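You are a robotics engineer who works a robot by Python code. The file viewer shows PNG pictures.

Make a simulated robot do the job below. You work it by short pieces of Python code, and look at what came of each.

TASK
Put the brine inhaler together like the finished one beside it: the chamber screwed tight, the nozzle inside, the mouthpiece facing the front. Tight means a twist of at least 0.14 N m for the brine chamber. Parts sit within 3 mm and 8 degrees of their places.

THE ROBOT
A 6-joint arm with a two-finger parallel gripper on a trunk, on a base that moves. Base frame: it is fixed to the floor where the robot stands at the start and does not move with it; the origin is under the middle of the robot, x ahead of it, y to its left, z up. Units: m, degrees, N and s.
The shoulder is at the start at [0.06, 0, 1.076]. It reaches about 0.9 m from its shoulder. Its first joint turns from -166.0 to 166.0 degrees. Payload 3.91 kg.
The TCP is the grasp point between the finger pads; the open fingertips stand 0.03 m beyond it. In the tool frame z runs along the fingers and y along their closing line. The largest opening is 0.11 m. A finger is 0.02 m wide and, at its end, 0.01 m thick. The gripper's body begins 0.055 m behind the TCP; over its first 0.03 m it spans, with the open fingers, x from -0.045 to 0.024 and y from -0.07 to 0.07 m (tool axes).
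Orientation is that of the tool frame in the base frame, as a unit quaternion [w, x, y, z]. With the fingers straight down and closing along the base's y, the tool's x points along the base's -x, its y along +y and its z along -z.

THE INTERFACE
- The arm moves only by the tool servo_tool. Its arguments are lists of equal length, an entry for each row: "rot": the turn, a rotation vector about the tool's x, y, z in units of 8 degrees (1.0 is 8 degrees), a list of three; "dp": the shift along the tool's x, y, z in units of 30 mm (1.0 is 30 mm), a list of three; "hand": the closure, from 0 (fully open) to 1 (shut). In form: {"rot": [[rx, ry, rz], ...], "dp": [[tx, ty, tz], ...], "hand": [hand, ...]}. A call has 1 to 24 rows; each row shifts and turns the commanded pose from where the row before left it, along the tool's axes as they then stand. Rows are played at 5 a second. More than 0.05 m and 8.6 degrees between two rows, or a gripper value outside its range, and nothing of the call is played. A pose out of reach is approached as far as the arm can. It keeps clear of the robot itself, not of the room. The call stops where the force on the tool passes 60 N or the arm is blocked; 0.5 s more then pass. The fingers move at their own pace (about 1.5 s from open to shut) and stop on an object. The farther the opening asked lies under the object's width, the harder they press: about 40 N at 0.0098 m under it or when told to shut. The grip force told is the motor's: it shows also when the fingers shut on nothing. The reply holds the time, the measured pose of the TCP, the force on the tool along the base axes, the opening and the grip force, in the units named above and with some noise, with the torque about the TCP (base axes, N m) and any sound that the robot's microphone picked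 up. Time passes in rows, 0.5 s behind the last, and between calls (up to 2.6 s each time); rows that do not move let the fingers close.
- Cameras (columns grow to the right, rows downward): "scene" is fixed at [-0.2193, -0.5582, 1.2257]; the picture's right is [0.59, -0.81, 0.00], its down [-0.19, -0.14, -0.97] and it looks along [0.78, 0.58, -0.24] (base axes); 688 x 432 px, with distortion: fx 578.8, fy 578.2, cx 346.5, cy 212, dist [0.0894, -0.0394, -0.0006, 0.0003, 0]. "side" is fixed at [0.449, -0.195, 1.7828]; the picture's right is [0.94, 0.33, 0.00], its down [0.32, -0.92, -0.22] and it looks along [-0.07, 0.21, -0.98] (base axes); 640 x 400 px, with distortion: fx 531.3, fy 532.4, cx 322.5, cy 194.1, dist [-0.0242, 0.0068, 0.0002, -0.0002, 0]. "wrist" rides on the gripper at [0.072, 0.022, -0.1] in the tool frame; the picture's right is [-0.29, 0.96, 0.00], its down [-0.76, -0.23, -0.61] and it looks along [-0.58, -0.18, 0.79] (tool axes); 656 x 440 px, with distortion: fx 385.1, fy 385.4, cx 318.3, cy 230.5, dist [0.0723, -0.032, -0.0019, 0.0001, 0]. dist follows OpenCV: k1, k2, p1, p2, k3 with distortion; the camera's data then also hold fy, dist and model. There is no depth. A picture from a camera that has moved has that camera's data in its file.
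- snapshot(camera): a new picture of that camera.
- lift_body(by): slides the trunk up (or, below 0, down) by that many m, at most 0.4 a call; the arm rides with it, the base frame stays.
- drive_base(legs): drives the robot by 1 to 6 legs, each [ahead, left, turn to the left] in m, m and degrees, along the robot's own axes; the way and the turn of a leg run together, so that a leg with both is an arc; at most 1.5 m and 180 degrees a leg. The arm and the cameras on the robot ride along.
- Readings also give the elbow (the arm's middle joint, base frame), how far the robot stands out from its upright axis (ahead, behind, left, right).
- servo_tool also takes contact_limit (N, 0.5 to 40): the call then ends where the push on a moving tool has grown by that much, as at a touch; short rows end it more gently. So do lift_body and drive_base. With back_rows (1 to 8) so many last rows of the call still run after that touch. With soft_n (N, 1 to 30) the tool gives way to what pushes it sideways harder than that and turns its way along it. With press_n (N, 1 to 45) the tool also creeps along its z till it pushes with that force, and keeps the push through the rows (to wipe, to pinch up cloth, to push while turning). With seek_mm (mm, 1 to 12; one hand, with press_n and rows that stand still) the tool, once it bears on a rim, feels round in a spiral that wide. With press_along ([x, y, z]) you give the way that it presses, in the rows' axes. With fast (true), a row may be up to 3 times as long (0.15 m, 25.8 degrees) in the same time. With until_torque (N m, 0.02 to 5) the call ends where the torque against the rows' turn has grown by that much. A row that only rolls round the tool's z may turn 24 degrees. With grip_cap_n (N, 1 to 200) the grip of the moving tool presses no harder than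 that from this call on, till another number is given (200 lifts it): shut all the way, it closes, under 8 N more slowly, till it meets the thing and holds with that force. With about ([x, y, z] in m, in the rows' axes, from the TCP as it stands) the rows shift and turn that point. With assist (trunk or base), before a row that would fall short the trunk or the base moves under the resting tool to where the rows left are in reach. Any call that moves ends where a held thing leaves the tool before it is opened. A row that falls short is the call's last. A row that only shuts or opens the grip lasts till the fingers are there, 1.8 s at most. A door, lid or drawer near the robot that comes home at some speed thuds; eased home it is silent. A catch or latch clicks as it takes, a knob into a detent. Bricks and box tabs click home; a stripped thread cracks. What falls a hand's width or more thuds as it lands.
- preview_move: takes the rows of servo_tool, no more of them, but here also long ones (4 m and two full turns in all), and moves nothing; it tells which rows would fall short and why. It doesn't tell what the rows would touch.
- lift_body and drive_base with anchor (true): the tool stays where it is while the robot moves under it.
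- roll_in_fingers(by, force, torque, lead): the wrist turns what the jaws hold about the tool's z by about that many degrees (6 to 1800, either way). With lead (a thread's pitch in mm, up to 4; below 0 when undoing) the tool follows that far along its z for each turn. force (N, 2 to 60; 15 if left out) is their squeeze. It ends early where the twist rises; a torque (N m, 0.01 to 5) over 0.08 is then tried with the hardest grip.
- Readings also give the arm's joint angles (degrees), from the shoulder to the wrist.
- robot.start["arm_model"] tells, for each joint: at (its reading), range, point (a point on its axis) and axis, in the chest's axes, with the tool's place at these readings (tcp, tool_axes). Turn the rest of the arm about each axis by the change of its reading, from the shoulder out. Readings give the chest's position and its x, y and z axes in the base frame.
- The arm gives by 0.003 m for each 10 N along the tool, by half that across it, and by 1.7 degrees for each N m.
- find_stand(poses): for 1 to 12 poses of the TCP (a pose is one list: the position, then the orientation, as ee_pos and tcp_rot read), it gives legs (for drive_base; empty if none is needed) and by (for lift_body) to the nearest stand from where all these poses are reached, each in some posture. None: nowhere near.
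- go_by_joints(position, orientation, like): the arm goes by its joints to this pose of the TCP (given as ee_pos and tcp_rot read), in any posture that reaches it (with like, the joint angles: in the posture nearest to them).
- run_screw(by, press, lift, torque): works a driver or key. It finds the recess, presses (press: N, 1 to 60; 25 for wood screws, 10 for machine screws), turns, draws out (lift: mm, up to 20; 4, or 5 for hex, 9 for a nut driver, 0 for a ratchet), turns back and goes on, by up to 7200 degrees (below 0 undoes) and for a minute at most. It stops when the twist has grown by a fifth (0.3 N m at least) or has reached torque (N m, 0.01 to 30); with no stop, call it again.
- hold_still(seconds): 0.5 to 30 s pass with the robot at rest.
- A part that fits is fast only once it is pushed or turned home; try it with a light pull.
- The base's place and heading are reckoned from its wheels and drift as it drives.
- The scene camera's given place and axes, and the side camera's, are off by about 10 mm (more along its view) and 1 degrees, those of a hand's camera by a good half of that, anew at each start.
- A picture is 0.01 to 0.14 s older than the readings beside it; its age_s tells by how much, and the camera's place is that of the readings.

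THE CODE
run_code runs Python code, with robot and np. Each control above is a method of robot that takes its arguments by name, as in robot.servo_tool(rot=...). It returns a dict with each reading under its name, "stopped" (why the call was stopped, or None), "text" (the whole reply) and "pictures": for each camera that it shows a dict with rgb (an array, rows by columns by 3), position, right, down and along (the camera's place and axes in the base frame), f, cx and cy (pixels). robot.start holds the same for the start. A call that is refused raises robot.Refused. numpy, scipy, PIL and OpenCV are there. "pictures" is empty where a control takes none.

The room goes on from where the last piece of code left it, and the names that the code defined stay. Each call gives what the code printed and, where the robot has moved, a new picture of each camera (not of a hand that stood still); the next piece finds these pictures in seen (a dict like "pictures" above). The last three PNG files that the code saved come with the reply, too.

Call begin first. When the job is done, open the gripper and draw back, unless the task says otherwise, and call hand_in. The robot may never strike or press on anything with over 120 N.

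Request:
begin()

```text
The code runs in /workdir/runs/start0.
time_s: 0.0
ee_pos: [0.3078, -0.3242, 1.1229]
tcp_rot: [0.0, 0.0, 1.0, 0.0]
wrist_force: [-0.3, 0.2, 1.2]
wrist_torque: [0.03, -0.02, 0.0]
opening: 0.11
gripper_force: 0.2
joint angles: [52.7, 18.2, 0.0, 84.5, 0.0, 77.3, -52.7]
elbow: [0.1117, -0.0696, 1.4338]
trunk travel left (down, up): [-0.516, 0.074]
robot x, y, heading: [0.0006, 0.0007, -0.1]
stands out: [0.361, 0.296, 0.296, 0.393]
chest position: [-0.0005, 0.0008, 1.0751]
chest axes: [[1.0, 0.0, -0.0002], [0.0, 1.0, 0.0002], [0.0002, -0.0002, 1.0]]
at 0 s; pictures: scene, wrist, side
```

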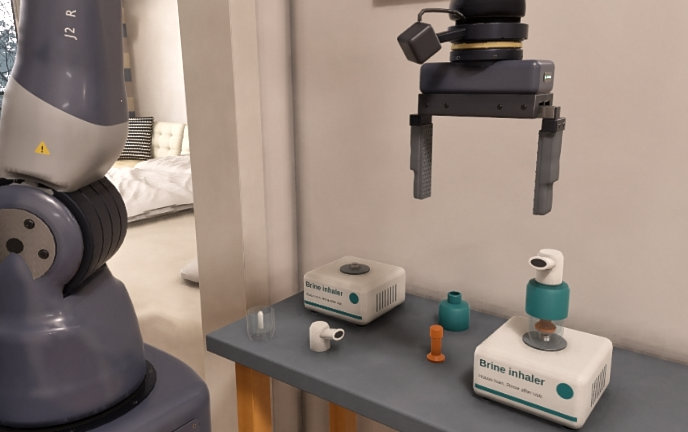

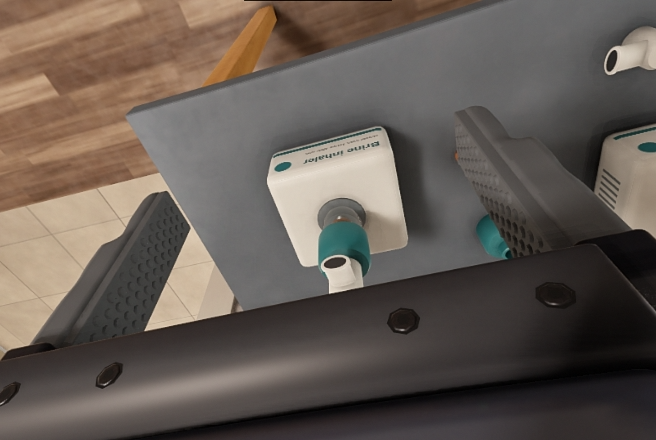

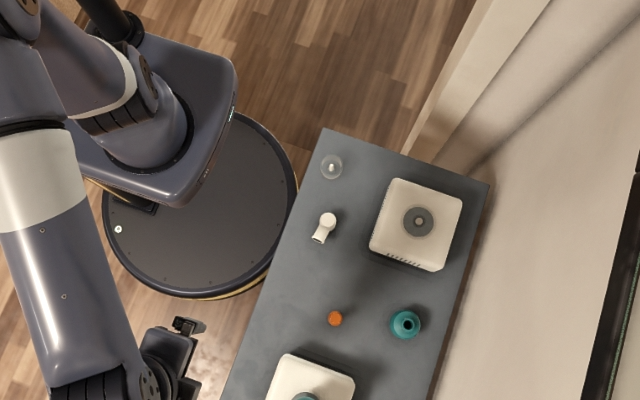

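```python
import cv2, numpy as np
from PIL import Image
print({k:(v if k!='pictures' else None) for k,v in robot.start.items()})
P=robot.start['pictures']
for k,v in P.items():
    print(k,{a:b for a,b in v.items() if a!='rgb'})
def crop(img,x0,y0,x1,y1,s,name):
    im=cv2.resize(img[y0:y1,x0:x1],None,fx=s,fy=s,interpolation=cv2.INTER_CUBIC)
    Image.fromarray(im).save(name)
crop(P['scene']['rgb'],220,230,480,380,5,'a.png')
crop(P['scene']['rgb'],450,230,630,432,5,'b.png')
crop(P['side']['rgb'],260,120,500,400,4,'c.png')
```

```text
{'stopped': None, 'text': 'time_s: 0.0\nee_pos: [0.3078, -0.3242, 1.1229]\ntcp_rot: [0.0, 0.0, 1.0, 0.0]\nwrist_force: [-0.3, 0.2, 1.2]\nwrist_torque: [0.03, -0.02, 0.0]\nopening: 0.11\ngripper_force: 0.2\njoint angles: [52.7, 18.2, 0.0, 84.5, 0.0, 77.3, -52.7]\nelbow: [0.1117, -0.0696, 1.4338]\ntrunk travel left (down, up): [-0.516, 0.074]\nrobot x, y, heading: [0.0006, 0.0007, -0.1]\nstands out: [0.361, 0.296, 0.296, 0.393]\nchest position: [-0.0005, 0.0008, 1.0751]\nchest axes: [[1.0, 0.0, -0.0002], [0.0, 1.0, 0.0002], [0.0002, -0.0002, 1.0]]', 'time_s': 0.0, 'ee_pos': [0.3078, -0.3242, 1.1229], 'tcp_rot': [0.0, 0.0, 1.0, 0.0], 'wrist_force': [-0.3, 0.2, 1.2], 'wrist_torque': [0.03, -0.02, 0.0], 'opening': 0.11, 'gripper_force': 0.2, 'joint angles': [52.7, 18.2, 0.0, 84.5, 0.0, 77.3, -52.7], 'elbow': [0.1117, -0.0696, 1.4338], 'trunk travel left (down, up)': [-0.516, 0.074], 'robot x, y, heading': [0.0006, 0.0007, -0.1], 'stands out': [0.361, 0.296, 0.296, 0.393], 'chest position': [-0.0005, 0.0008, 1.0751], 'chest axes': [[1.0, 0.0, -0.0002], [0.0, 1.0, 0.0002], [0.0002, -0.0002, 1.0]], 'pictures': None, 'arm_model': {'at': [52.65, 18.23, 0.0, 84.49, 0.0, 77.27, -52.65], 'range': [[-164.0, 164.0], [-84.0, 118.0], [0.0, 0.0], [2.0, 152.0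], [-164.0, 164.0], [-115.0, 115.0], [-172.0, 172.0]], 'point': [[0.0598, 0.0002, -0.1655], [0.0598, 0.0002, 0.0002], [0.0805, -0.0269, 0.1039], [0.1115, -0.0676, 0.3553], [0.1711, -0.1458, 0.3024], [0.3064, -0.3229, 0.2521], [0.3064, -0.323, 0.1821]], 'axis': [[0.0002, -0.0002, -1.0], [0.795, 0.6067, 0.0], [0.0, 0.0, 0.0], [0.795, 0.6067, 0.0], [0.5918, -0.7755, -0.2201], [0.795, 0.6067, 0.0], [0.0002, -0.0003, -1.0]], 'slides': [False, False, False, False, False, False, False], 'tcp': [0.3064, -0.323, 0.0471], 'tool_axes': [[-1.0, -0.0001, -0.0002], [-0.0001, 1.0, -0.0003], [0.0002, -0.0003, -1.0]]}}
scene {'position': array([-0.2193, -0.5582,  1.2257]), 'right': array([ 0.5925, -0.8055,  0.    ]), 'down': array([-0.1939, -0.1426, -0.9706]), 'along': array([ 0.7819,  0.5751, -0.2407]), 'f': 578.8, 'cx': 346.5, 'cy': 212.0, 'fy': 578.2, 'dist': array([ 0.0894, -0.0394, -0.0006,  0.0003,  0.    ]), 'model': 'radial', 'age_s': 0.067}
wrist {'position': array([ 0.2348, -0.3018,  1.222 ]), 'right': array([0.2893, 0.9573, 0.0012]), 'down': array([ 0.7597, -0.2303,  0.6082]), 'along': array([ 0.5824, -0.175 , -0.7939]), 'f': 385.1, 'cx': 318.3, 'cy': 230.5, 'fy': 385.4, 'dist': array([ 0.0723, -0.032 , -0.0019,  0.0001,  0.    ]), 'model': 'radial', 'age_s': 0.072}
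side {'position': array([ 0.449 , -0.195 ,  1.7828]), 'right': array([0.9439, 0.3303, 0.    ]), 'down': array([ 0.3224, -0.9213, -0.2173]), 'along': array([-0.0718,  0.2051, -0.9761]), 'f': 531.3, 'cx': 322.5, 'cy': 194.1, 'fy': 532.4, 'dist': array([-0.0242,  0.0068,  0.0002, -0.0002,  0.    ]), 'model': 'radial', 'age_s': 0.071}
at 0 s; pictures: a.png, b.png, c.png
```

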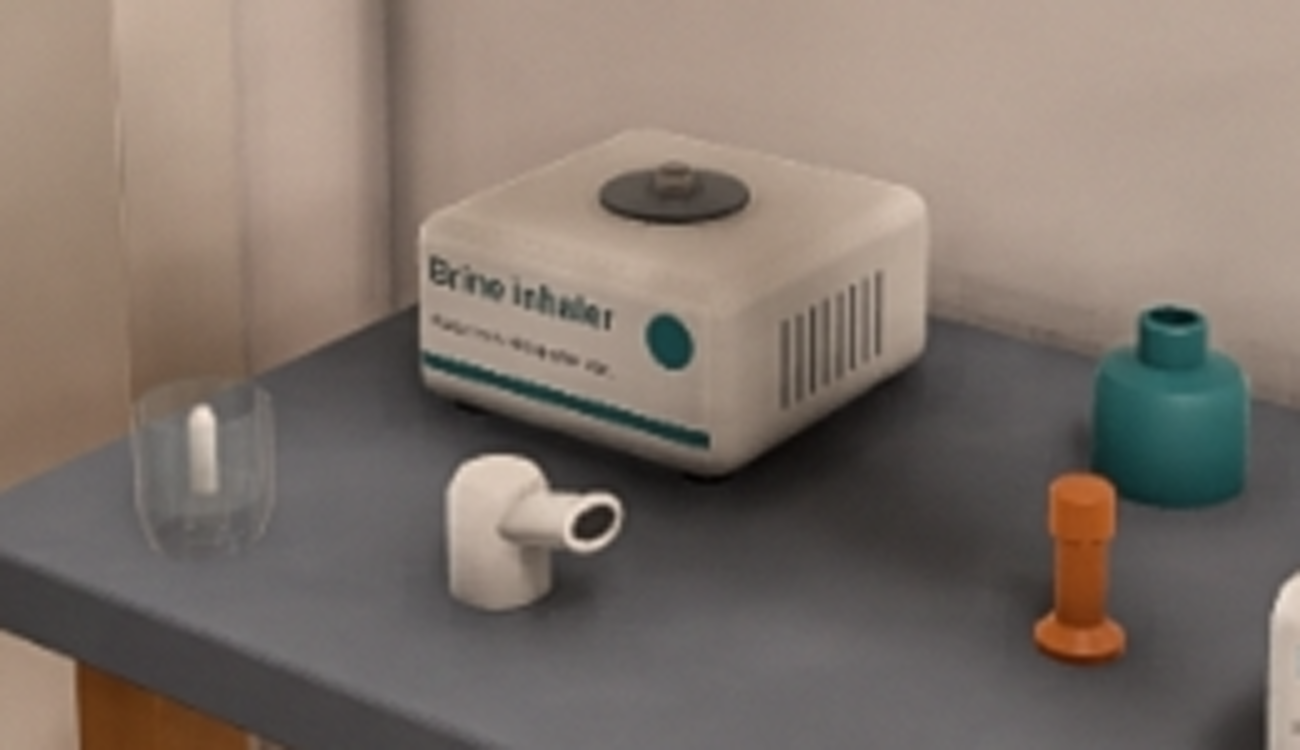

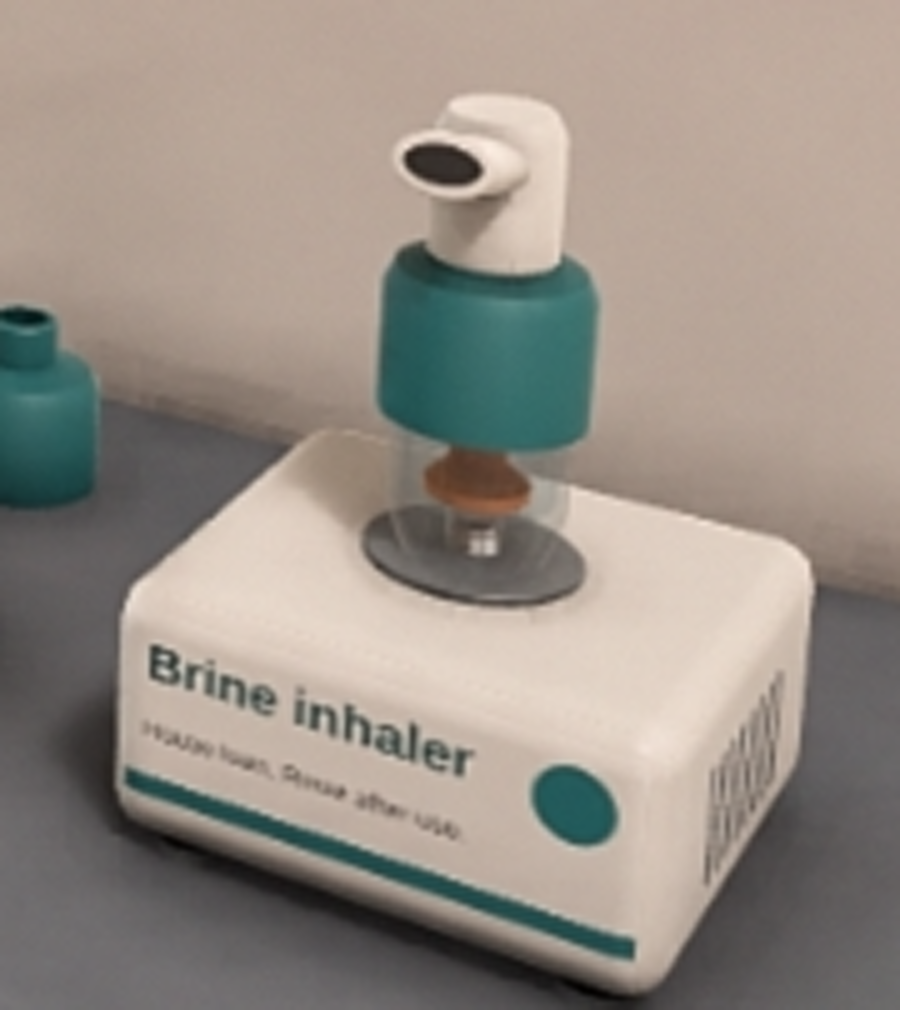

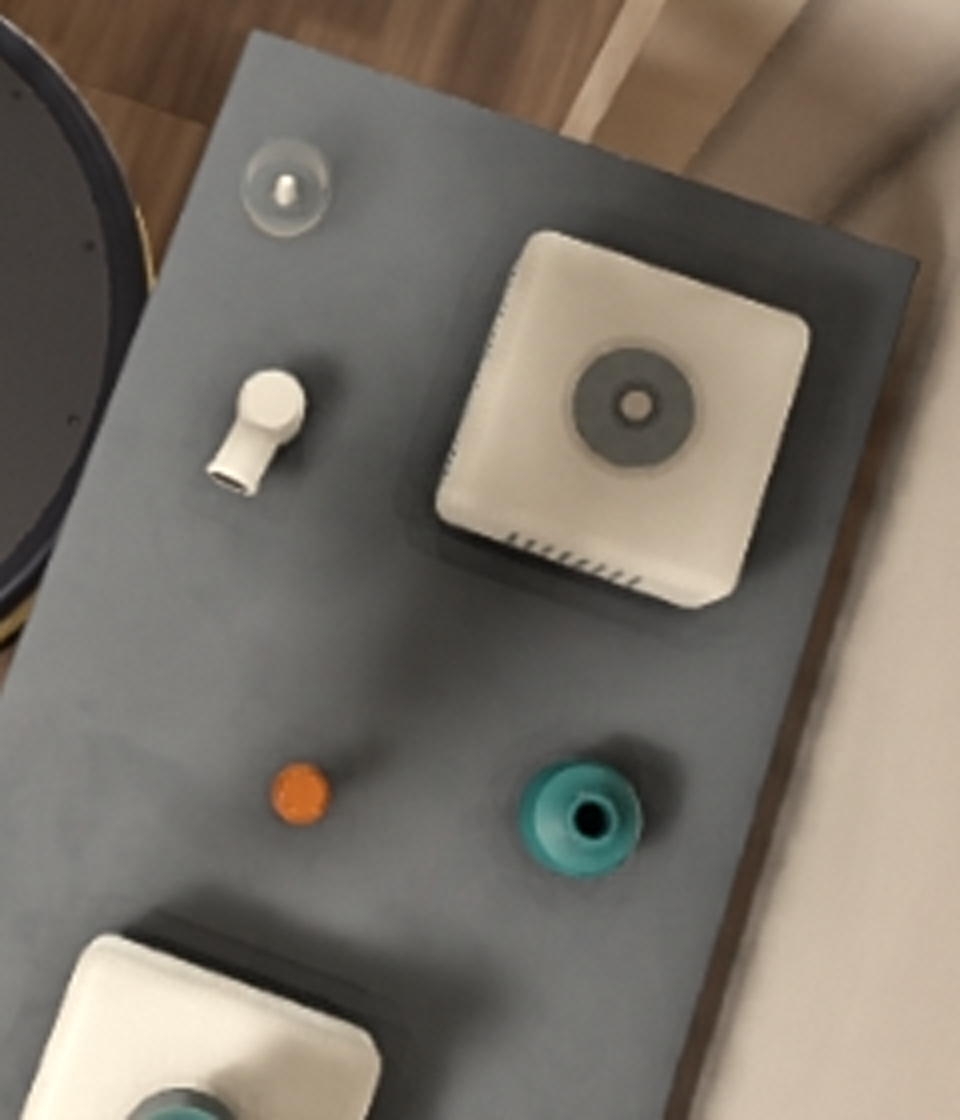

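```python
from scipy.spatial.transform import Rotation as Rot
from scipy.optimize import least_squares
def camR(c): return np.array([c['right'],c['down'],c['along']]).T
def Kof(c): return np.array([[c['f'],0,c['cx']],[0,c.get('fy',c['f']),c['cy']],[0,0,1.]])
def ray(c,u,v):
    p=cv2.undistortPoints(np.array([[[u,v]]],float),Kof(c),np.array(c['dist'],float))[0,0]
    d=camR(c)@np.array([p[0],p[1],1]); return np.array(c['position']),d/np.linalg.norm(d)
def proj(c,X):
    X=np.atleast_2d(np.array(X,float)); Y=(X-c['position'])@camR(c)
    x=Y[:,0]/Y[:,2]; y=Y[:,1]/Y[:,2]; k1,k2,p1,p2,k3=c['dist']; r2=x*x+y*y
    s=1+k1*r2+k2*r2**2+k3*r2**3
    xd=x*s+2*p1*x*y+p2*(r2+2*x*x); yd=y*s+p1*(r2+2*y*y)+2*p2*x*y
    return np.stack([c['f']*xd+c['cx'],c.get('fy',c['f'])*yd+c['cy']],1)
def tri(obs):
    A=np.zeros((3,3));b=np.zeros(3);rs=[]
    for c,u,v in obs:
        o,d=ray(c,u,v);M=np.eye(3)-np.outer(d,d);A+=M;b+=M@o;rs.append((o,M))
    X=np.linalg.solve(A,b); return X,[np.linalg.norm(M@(X-o)) for o,M in rs]
def onz(c,u,v,z):
    o,d=ray(c,u,v); return o+d*(z-o[2])/d[2]
np.set_printoptions(precision=4,suppress=True)
S=P['scene'];D=P['side']
def s5(x,y): return (S,220+x/5,230+y/5)
def d4(x,y): return (D,260+x/4,120+y/4)
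for n,a,b in [('stud',s5(675,168),d4(636,405)),('spike',s5(203,408),d4(286,183)),('mouth top',s5(497,466),d4(273,398)),('nozzle top',s5(1083,486),d4(301,795)),('cap top',s5(1172,317),d4(591,819)),('table corner',(S,206,336),d4(254,31))]:
    print(n,tri([a,b]))
```

```text
stud (array([ 0.5551, -0.0025,  0.8976]), [np.float64(0.003579768113772369), np.float64(0.0035797681137723397)])
spike (array([0.3804, 0.0526, 0.856 ]), [np.float64(0.0024125437502093036), np.float64(0.0024125437502091904)])
mouth top (array([ 0.4073, -0.0424,  0.8521]), [np.float64(0.003351591429949319), np.float64(0.003351591429949296)])
nozzle top (array([ 0.4749, -0.2019,  0.8645]), [np.float64(0.004844659230677663), np.float64(0.0048446592306776205)])
cap top (array([ 0.5924, -0.1716,  0.8708]), [np.float64(0.00522879342874396), np.float64(0.005228793428743932)])
table corner (array([0.3373, 0.1323, 0.8092]), [np.float64(0.0019988908563749845), np.float64(0.001998890856375014)])
at 0 s; pictures: none, as the robot has not moved
```

```python
def q2R(q): return Rot.from_quat([q[1],q[2],q[3],q[0]])
def R2q(R):
    q=R.as_quat(); return [q[3],q[0],q[1],q[2]]
R0=q2R([0,0,1,0])
def Rdown(yaw=0): return Rot.from_euler('z',yaw,degrees=True)*R0
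ST={'r':robot.start,'hand':0.0}
def upd(r): ST['r']=r; return r
def pose(): return np.array(ST['r']['ee_pos']),q2R(ST['r']['tcp_rot'])
def brief(r=None):
    r=r or ST['r']; R=q2R(r['tcp_rot']); e=(R*R0.inv()).as_euler('zyx',degrees=True)
    print('t',r['time_s'],'pos',r['ee_pos'],'yaw/pitch/roll',np.round(e,1),'F',r['wrist_force'],'T',r['wrist_torque'],'open',r['opening'],'gf',r['gripper_force'],'stop',r['stopped'],'J',r.get('joint angles'))
def rows_to(p0,Ra,p1,Rb,step=0.025,astep=7.0,n=None):
    rv=(Ra.inv()*Rb).as_rotvec()
    if n is None: n=max(1,int(np.ceil(max(np.linalg.norm(p1-p0)/step,np.degrees(np.linalg.norm(rv))/astep))))
    rot=[];dp=[]
    for i in range(n):
        Ri=Ra*Rot.from_rotvec(rv*i/n)
        dp.append((Ri.inv().apply((p1-p0)/n)/0.03).tolist()); rot.append((np.degrees(rv)/n/8).tolist())
    return rot,dp
def move(p=None,R=None,hand=None,step=0.025,astep=7.0,tail=0,verbose=True,**kw):
    p0,Ra=pose()
    p=p0 if p is None else np.array(p,float); R=Ra if R is None else R
    if hand is not None: ST['hand']=hand
    rot,dp=rows_to(p0,Ra,p,R,step,astep)
    rot+= [[0,0,0]]*tail; dp+=[[0,0,0]]*tail
    for i in range(0,len(rot),24):
        r=upd(robot.servo_tool(rot=rot[i:i+24],dp=dp[i:i+24],hand=[ST['hand']]*len(rot[i:i+24]),**kw))
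        if r['stopped']: break
    if verbose: brief()
    return r
def save(img,name,s=1):
    Image.fromarray(cv2.resize(img,None,fx=s,fy=s,interpolation=cv2.INTER_CUBIC)).save(name)
VIEWS=[]
def snap(cam='wrist'):
    r=robot.snapshot(camera=cam)
    return r
r=move([0.36,-0.15,1.12],Rdown(0))
print(r['text']); print(r['pictures'].keys())
r=snap(); print(r['text']); print(r.keys())
```

```text
t 2.1 pos [0.3603, -0.1505, 1.1191] yaw/pitch/roll [ 0.   0.1 -0.1] F [-0.6, 0.0, 0.3] T [0.05, 0.03, -0.03] open 0.11 gf 0.0 stop None J [26.5, 7.5, 0.0, 97.5, -0.1, 75.0, -26.5]
time_s: 2.1
ee_pos: [0.3603, -0.1505, 1.1191]
tcp_rot: [-0.001, 0.0, 1.0, -0.001]
wrist_force: [-0.6, 0.0, 0.3]
wrist_torque: [0.05, 0.03, -0.03]
opening: 0.11
gripper_force: 0.0
joint angles: [26.5, 7.5, 0.0, 97.5, -0.1, 75.0, -26.5]
elbow: [0.0763, -0.0084, 1.4416]
joints allow a turn about the tool's z of: [190.0, -140.0]
trunk travel left (down, up): [-0.516, 0.074]
robot x, y, heading: [0.0006, 0.0007, -0.1]
stands out: [0.411, 0.296, 0.296, 0.296]
chest position: [-0.0005, 0.0012, 1.0751]
chest axes: [[1.0, 0.0, -0.0002], [0.0, 1.0, -0.0002], [0.0002, 0.0002, 1.0]]
dict_keys([])
taken
dict_keys(['stopped', 'text', 'taken', 'pictures'])
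at 2 s; pictures: scene, wrist, side
```

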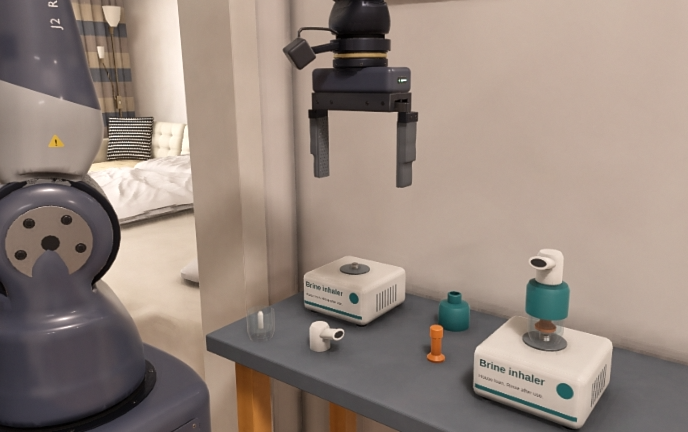

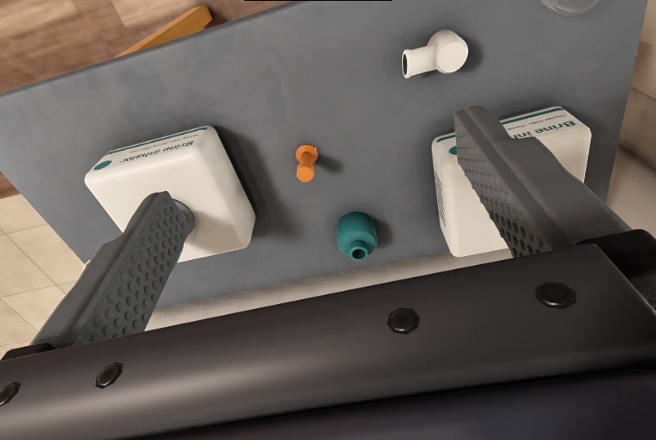

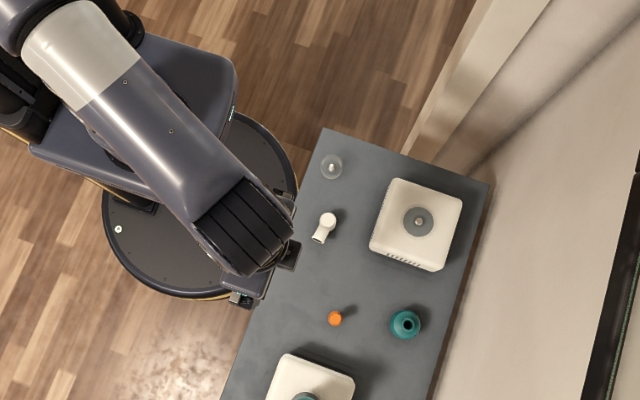

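```python
def view(name=None,s=2,cam='wrist'):
    r=robot.snapshot(camera=cam); c=r['pictures'][cam]
    c=dict(c); c['tcp']=pose(); c['cam']=cam; VIEWS.append(c)
    if name: save(c['rgb'],name,s)
    return c
def settle(s=0.5):
    upd(robot.hold_still(seconds=s))
settle(); c=view(); print({a:b for a,b in c.items() if a!='rgb'})
move([0.46,-0.17,0.98],Rdown(0)); settle(); view('v1.png')
move([0.50,-0.01,0.98],Rdown(0)); settle(); view('v2.png')
move([0.39,0.03,0.96],Rdown(0)); settle(); view('v3.png')
```

```text
{'position': array([ 0.2897, -0.1269,  1.2193]), 'right': array([0.2921, 0.9564, 0.    ]), 'down': array([ 0.7592, -0.2319,  0.6081]), 'along': array([ 0.5816, -0.1776, -0.7938]), 'f': 385.1, 'cx': 318.3, 'cy': 230.5, 'fy': 385.4, 'dist': array([ 0.0723, -0.032 , -0.0019,  0.0001,  0.    ]), 'model': 'radial', 'age_s': 0.093, 'tcp': (array([ 0.3606, -0.1501,  1.1189]), Rotation.from_matrix(array([[-1.,  0.,  0.],
                            [ 0.,  1.,  0.],
                            [ 0.,  0., -1.]]))), 'cam': 'wrist'}
t 5.2 pos [0.4573, -0.1693, 0.9825] yaw/pitch/roll [ 0.  0. -0.] F [0.2, 0.4, 0.1] T [-0.03, 0.02, 0.0] open 0.11 gf 0.0 stop None J [23.0, 32.4, 0.0, 91.5, 0.0, 56.2, -23.0]
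t 7.6 pos [0.4978, -0.008, 0.981] yaw/pitch/roll [ 0.   0.1 -0.1] F [0.1, 0.1, -0.4] T [0.0, 0.0, 0.0] open 0.11 gf 0.2 stop None J [1.1, 33.2, 0.0, 90.4, -0.1, 56.4, -1.0]
t 9.5 pos [0.3903, 0.0309, 0.9584] yaw/pitch/roll [ 0.   0.  -0.1] F [-0.3, -0.7, -0.1] T [-0.04, -0.01, 0.01] open 0.11 gf 0.1 stop None J [-5.1, 23.1, 0.0, 112.0, -0.1, 44.8, 5.2]
at 10 s; pictures: scene, wrist, side, v1.png, v2.png, v3.png
```

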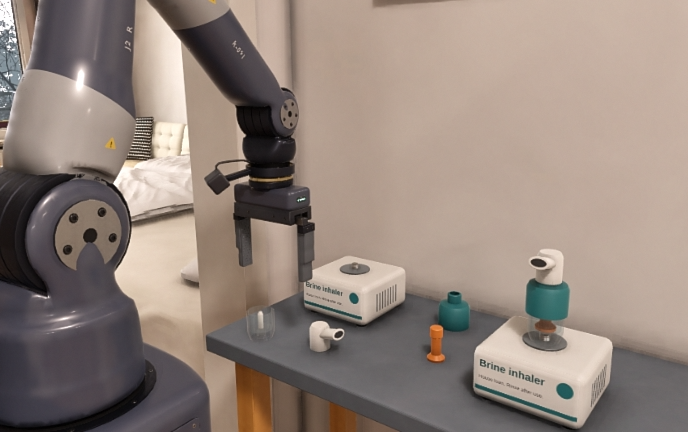

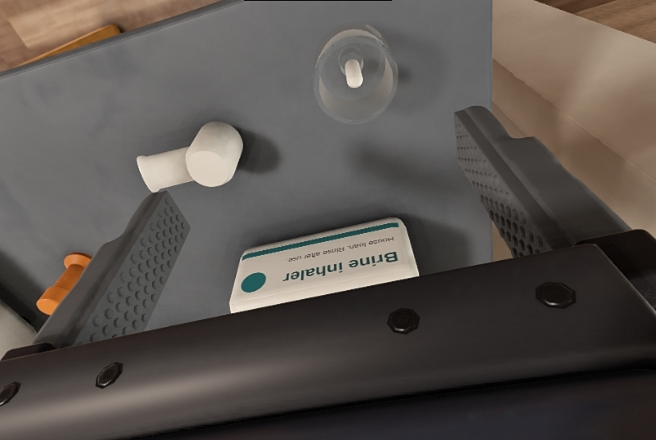

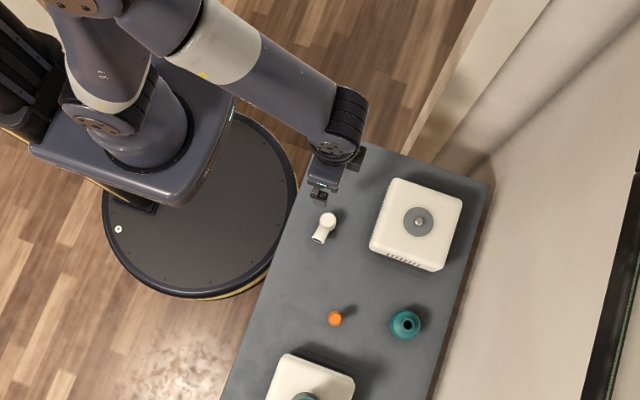

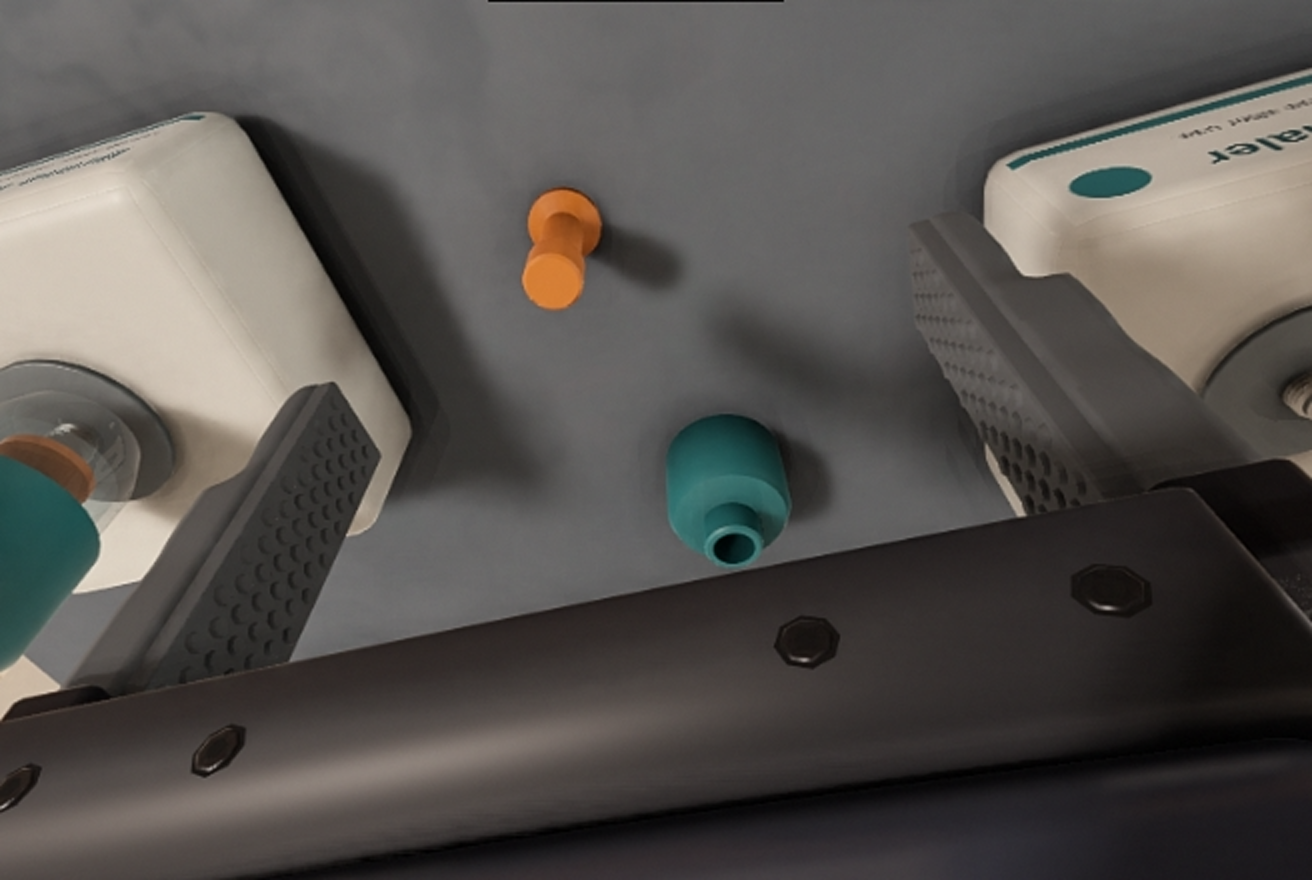

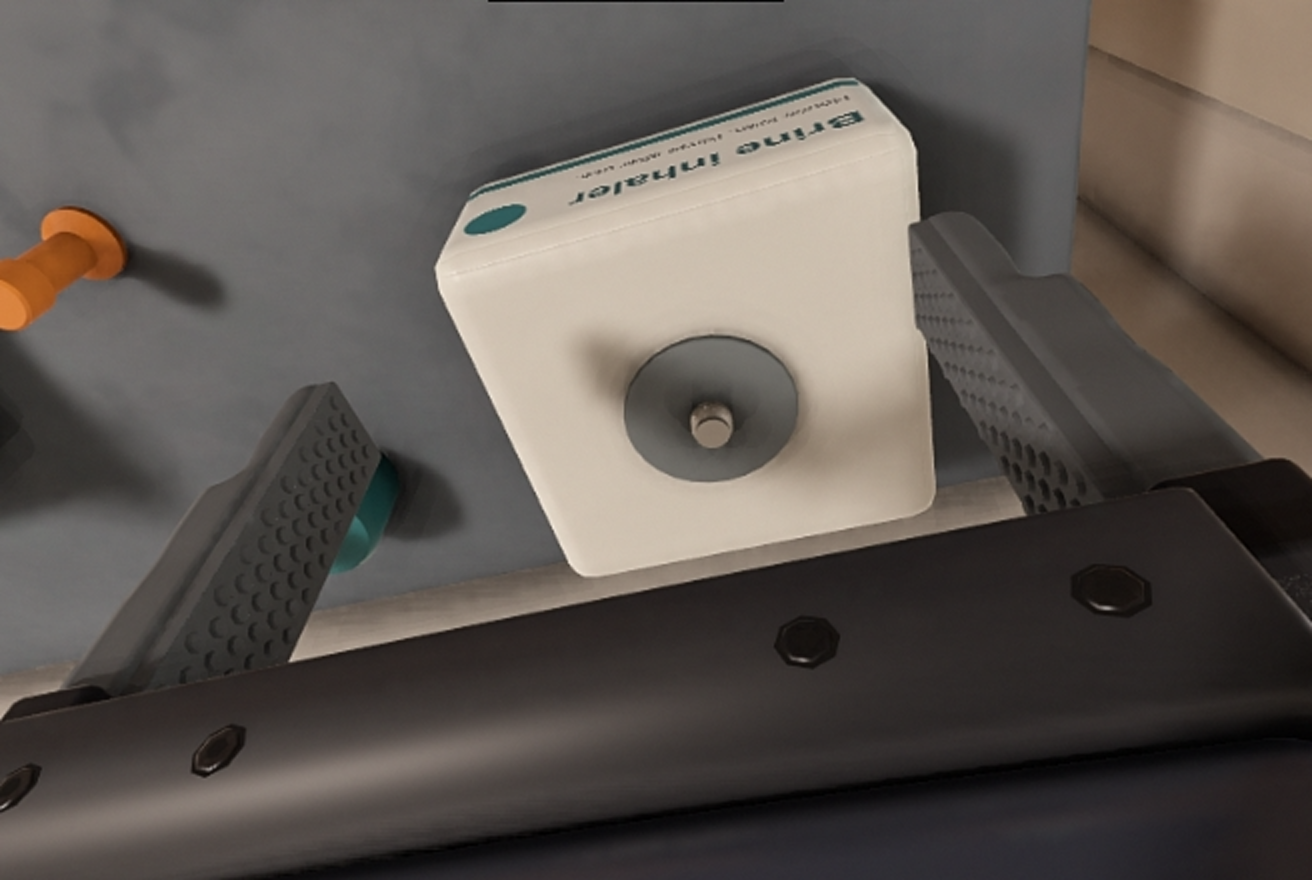

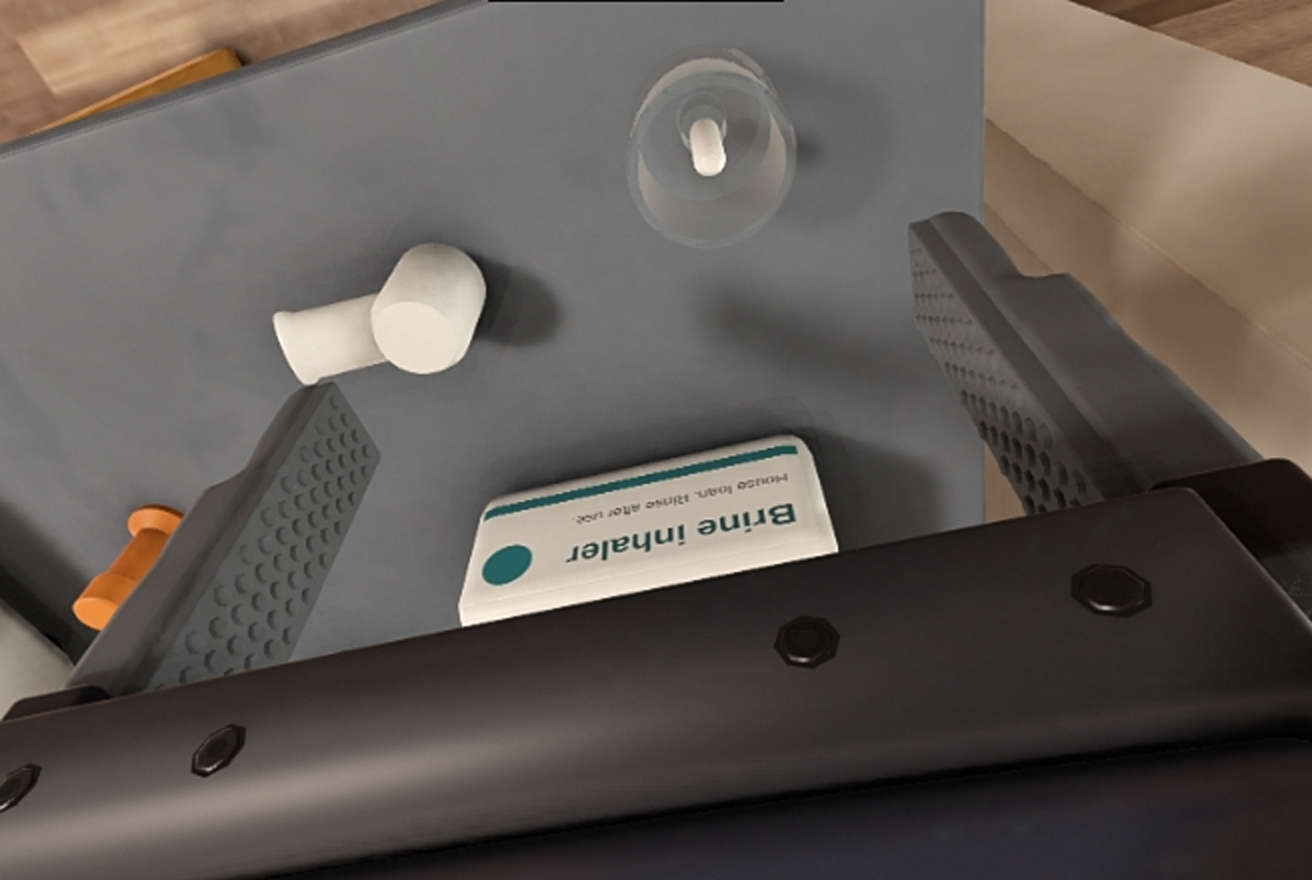

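```python
A=[]
for i in range(10):
    settle(); r=ST['r']; c=robot.snapshot(camera='wrist')['pictures']['wrist']
    A.append(np.r_[r['ee_pos'],c['position'],c['along']]); 
    print(r['ee_pos'],r['tcp_rot'],c['position'],c['along'],c['right'],r['joint angles'],r['chest position'],r['wrist_force'],r['wrist_torque'])
A=np.array(A); print(A.mean(0),A.std(0))
```

```text
[0.3904, 0.0308, 0.9583] [0.0, 0.0, 1.0, 0.0] [0.32   0.0515 1.0585] [ 0.5803 -0.177  -0.7949] [ 0.2905  0.9569 -0.0009] [-5.1, 23.2, 0.0, 111.9, 0.0, 44.9, 5.1] [0.0003, 0.0013, 1.0753] [-0.1, 0.3, -0.9] [-0.01, 0.0, -0.01]
[0.3904, 0.0308, 0.9583] [0.0, 0.0, 1.0, 0.0] [0.32   0.0515 1.0585] [ 0.5804 -0.177  -0.7949] [ 0.2905  0.9569 -0.0009] [-5.1, 23.2, 0.0, 111.9, 0.0, 44.9, 5.1] [0.0003, 0.0013, 1.0753] [0.2, 0.7, 0.2] [-0.01, 0.0, 0.01]
[0.3904, 0.0308, 0.9583] [0.0, 0.0, 1.0, 0.0] [0.32   0.0515 1.0585] [ 0.5804 -0.177  -0.7948] [ 0.2905  0.9569 -0.0009] [-5.1, 23.2, 0.0, 111.9, 0.0, 44.9, 5.1] [0.0003, 0.0013, 1.0753] [0.6, -0.7, -0.5] [0.01, -0.01, 0.01]
[0.3904, 0.0308, 0.9583] [0.0, 0.0, 1.0, 0.0] [0.32   0.0515 1.0585] [ 0.5804 -0.177  -0.7948] [ 0.2905  0.9569 -0.0009] [-5.1, 23.2, 0.0, 111.9, 0.0, 44.9, 5.1] [0.0003, 0.0013, 1.0753] [-1.2, 0.2, -0.6] [0.04, -0.01, 0.03]
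[0.3904, 0.0308, 0.9583] [0.0, 0.0, 1.0, 0.0] [0.32   0.0515 1.0585] [ 0.5804 -0.177  -0.7948] [ 0.2905  0.9569 -0.0009] [-5.1, 23.2, 0.0, 111.9, 0.0, 44.9, 5.1] [0.0003, 0.0013, 1.0753] [0.6, -0.4, -0.6] [-0.01, 0.0, -0.03]
[0.3904, 0.0308, 0.9583] [0.0, 0.0, 1.0, 0.0] [0.32   0.0515 1.0585] [ 0.5804 -0.177  -0.7948] [ 0.2905  0.9569 -0.0009] [-5.1, 23.2, 0.0, 111.9, 0.0, 44.9, 5.1] [0.0003, 0.0013, 1.0753] [0.3, -0.1, -0.5] [0.0, 0.0, 0.01]
[0.3904, 0.0308, 0.9583] [0.0, 0.0, 1.0, 0.0] [0.32   0.0515 1.0585] [ 0.5804 -0.177  -0.7948] [ 0.2905  0.9569 -0.0009] [-5.1, 23.2, 0.0, 111.9, 0.0, 44.9, 5.1] [0.0003, 0.0013, 1.0753] [0.0, 0.1, -0.2] [0.02, 0.01, 0.0]
[0.3904, 0.0308, 0.9583] [0.0, 0.0, 1.0, 0.0] [0.32   0.0515 1.0585] [ 0.5804 -0.177  -0.7948] [ 0.2905  0.9569 -0.0009] [-5.1, 23.2, 0.0, 111.9, 0.0, 44.9, 5.1] [0.0003, 0.0013, 1.0753] [-0.2, -0.3, -0.3] [-0.01, 0.0, 0.01]
[0.3904, 0.0308, 0.9583] [0.0, 0.0, 1.0, 0.0] [0.32   0.0515 1.0585] [ 0.5804 -0.177  -0.7949] [ 0.2905  0.9569 -0.0009] [-5.1, 23.2, 0.0, 111.9, 0.0, 44.9, 5.1] [0.0003, 0.0013, 1.0753] [0.2, -0.3, 0.1] [-0.01, 0.02, -0.01]
[0.3904, 0.0308, 0.9583] [0.0, 0.0, 1.0, 0.0] [0.32   0.0515 1.0585] [ 0.5804 -0.177  -0.7948] [ 0.2905  0.9569 -0.0009] [-5.1, 23.2, 0.0, 111.9, 0.0, 44.9, 5.1] [0.0003, 0.0013, 1.0753] [1.3, -0.6, -0.7] [0.01, -0.01, 0.03]
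[ 0.3904  0.0308  0.9583  0.32    0.0515  1.0585  0.5804 -0.177  -0.7948] [0. 0. 0. 0. 0. 0. 0. 0. 0.]
at 15 s; pictures: scene, wrist, side
```

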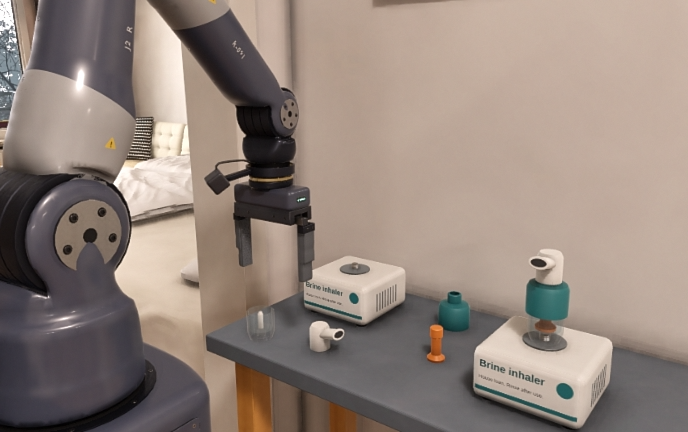

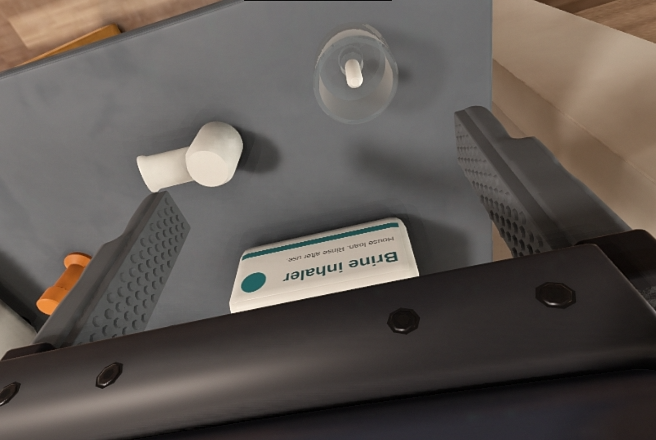

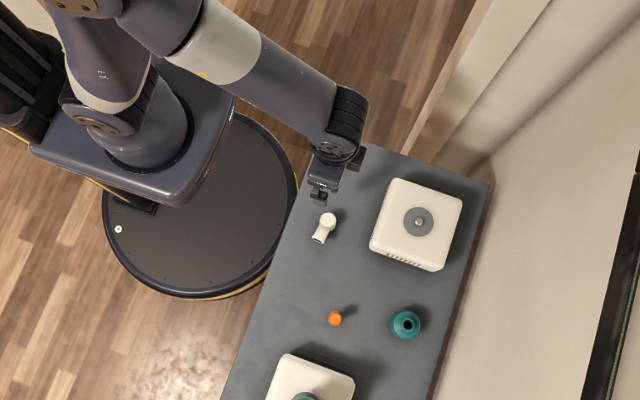

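```python
def view(name=None,s=2,cam='wrist'):
    r=robot.snapshot(camera=cam); c=r['pictures'][cam]
    c=dict(c); c['tcp']=pose(); c['cam']=cam; c['r']={k:v for k,v in ST['r'].items() if k!='pictures'}; VIEWS.append(c)
    if name: save(c['rgb'],name,s)
    return c
move([0.44,-0.03,1.0],Rdown(0)); settle(); view()
move([0.46,-0.09,1.0],Rdown(-50)); settle(); view('v1.png')
move([0.50,-0.11,1.02],Rdown(-90)); settle(); view('v2.png')
move([0.48,-0.08,1.02],Rdown(0)); settle(); view()
move([0.48,-0.06,1.0],Rdown(50)); settle(); view()
move([0.49,-0.06,1.02],Rdown(90)); settle(); view('v3.png')
for c in VIEWS:
    p,R=c['tcp']; print(p, R.inv().apply(c['position']-p), R.inv().apply(c['along']), R.inv().apply(c['right']))
```

```text
t 16.2 pos [0.4406, -0.0302, 0.9997] yaw/pitch/roll [-0.   0.1  0.1] F [-0.8, 0.6, -0.4] T [0.0, -0.02, 0.02] open 0.11 gf 0.0 stop None J [4.6, 24.1, 0.0, 100.2, 0.1, 55.8, -4.7]
t 18.8 pos [0.4613, -0.0906, 1.0005] yaw/pitch/roll [-50.2  -0.3  -0.1] F [-0.4, -0.5, 0.1] T [0.02, -0.01, -0.01] open 0.11 gf 0.1 stop None J [12.8, 27.7, 0.0, 94.9, 0.0, 57.1, 37.3]
t 21.0 pos [0.5005, -0.1115, 1.0202] yaw/pitch/roll [-90.2   0.1   0.1] F [-0.8, -1.3, 0.4] T [-0.03, 0.02, 0.01] open 0.11 gf 0.0 stop None J [14.2, 31.7, 0.0, 84.8, 0.1, 63.5, 76.0]
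t 24.5 pos [0.4787, -0.0793, 1.02] yaw/pitch/roll [-0.  -0.2 -0.1] F [0.5, -0.1, 0.0] T [0.02, -0.03, -0.03] open 0.11 gf 0.1 stop None J [10.8, 27.7, 0.0, 90.6, 0.0, 61.3, -10.8]
t 26.9 pos [0.4802, -0.0607, 1.0005] yaw/pitch/roll [50.1  0.3  0.1] F [0.2, -1.5, 0.5] T [0.0, 0.01, 0.0] open 0.11 gf 0.0 stop None J [8.3, 29.6, 0.0, 91.9, 0.1, 58.7, -58.4]
t 29.0 pos [0.4901, -0.0605, 1.0196] yaw/pitch/roll [90.3  0.2 -0. ] F [-0.2, 0.0, -0.1] T [0.0, 0.0, -0.02] open 0.11 gf 0.0 stop None J [8.0, 29.0, 0.0, 88.8, -0.1, 62.2, -98.3]
[ 0.3606 -0.1501  1.1189] [ 0.0709  0.0232 -0.1004] [-0.5816 -0.1776  0.7938] [-0.2921  0.9564  0.    ]
[ 0.4588 -0.1696  0.9824] [ 0.0713  0.0216 -0.0978] [-0.5831 -0.1754  0.7933] [-0.2896  0.9571 -0.0013]
[ 0.4976 -0.0079  0.9805] [ 0.0709  0.021  -0.0984] [-0.5824 -0.1765  0.7935] [-0.2904  0.9569 -0.0003]
[0.3904 0.0308 0.9583] [ 0.0705  0.0207 -0.1002] [-0.5804 -0.177   0.7948] [-0.2905  0.9569  0.0009]
[ 0.4402 -0.0303  0.9992] [ 0.0704  0.0213 -0.1001] [-0.5813 -0.1761  0.7944] [-0.2884  0.9575  0.0012]
[ 0.4614 -0.0903  1.0005] [ 0.072   0.0216 -0.098 ] [-0.5828 -0.1766  0.7931] [-0.2903  0.9569 -0.0003]
[ 0.501  -0.1114  1.0201] [ 0.0718  0.022  -0.0982] [-0.5818 -0.1777  0.7936] [-0.2926  0.9563 -0.0006]
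[ 0.4786 -0.0794  1.02  ] [ 0.0714  0.0211 -0.1   ] [-0.5835 -0.1751  0.793 ] [-0.2908  0.9568 -0.0027]
[ 0.4801 -0.0608  1.0005] [ 0.0718  0.0219 -0.0996] [-0.583  -0.1765  0.7931] [-0.2893  0.9572  0.0004]
[ 0.4898 -0.0603  1.0195] [ 0.071   0.0214 -0.0993] [-0.5786 -0.1799  0.7955] [-0.293   0.9561  0.0031]
at 30 s; pictures: scene, wrist, side, v1.png, v2.png, v3.png
```

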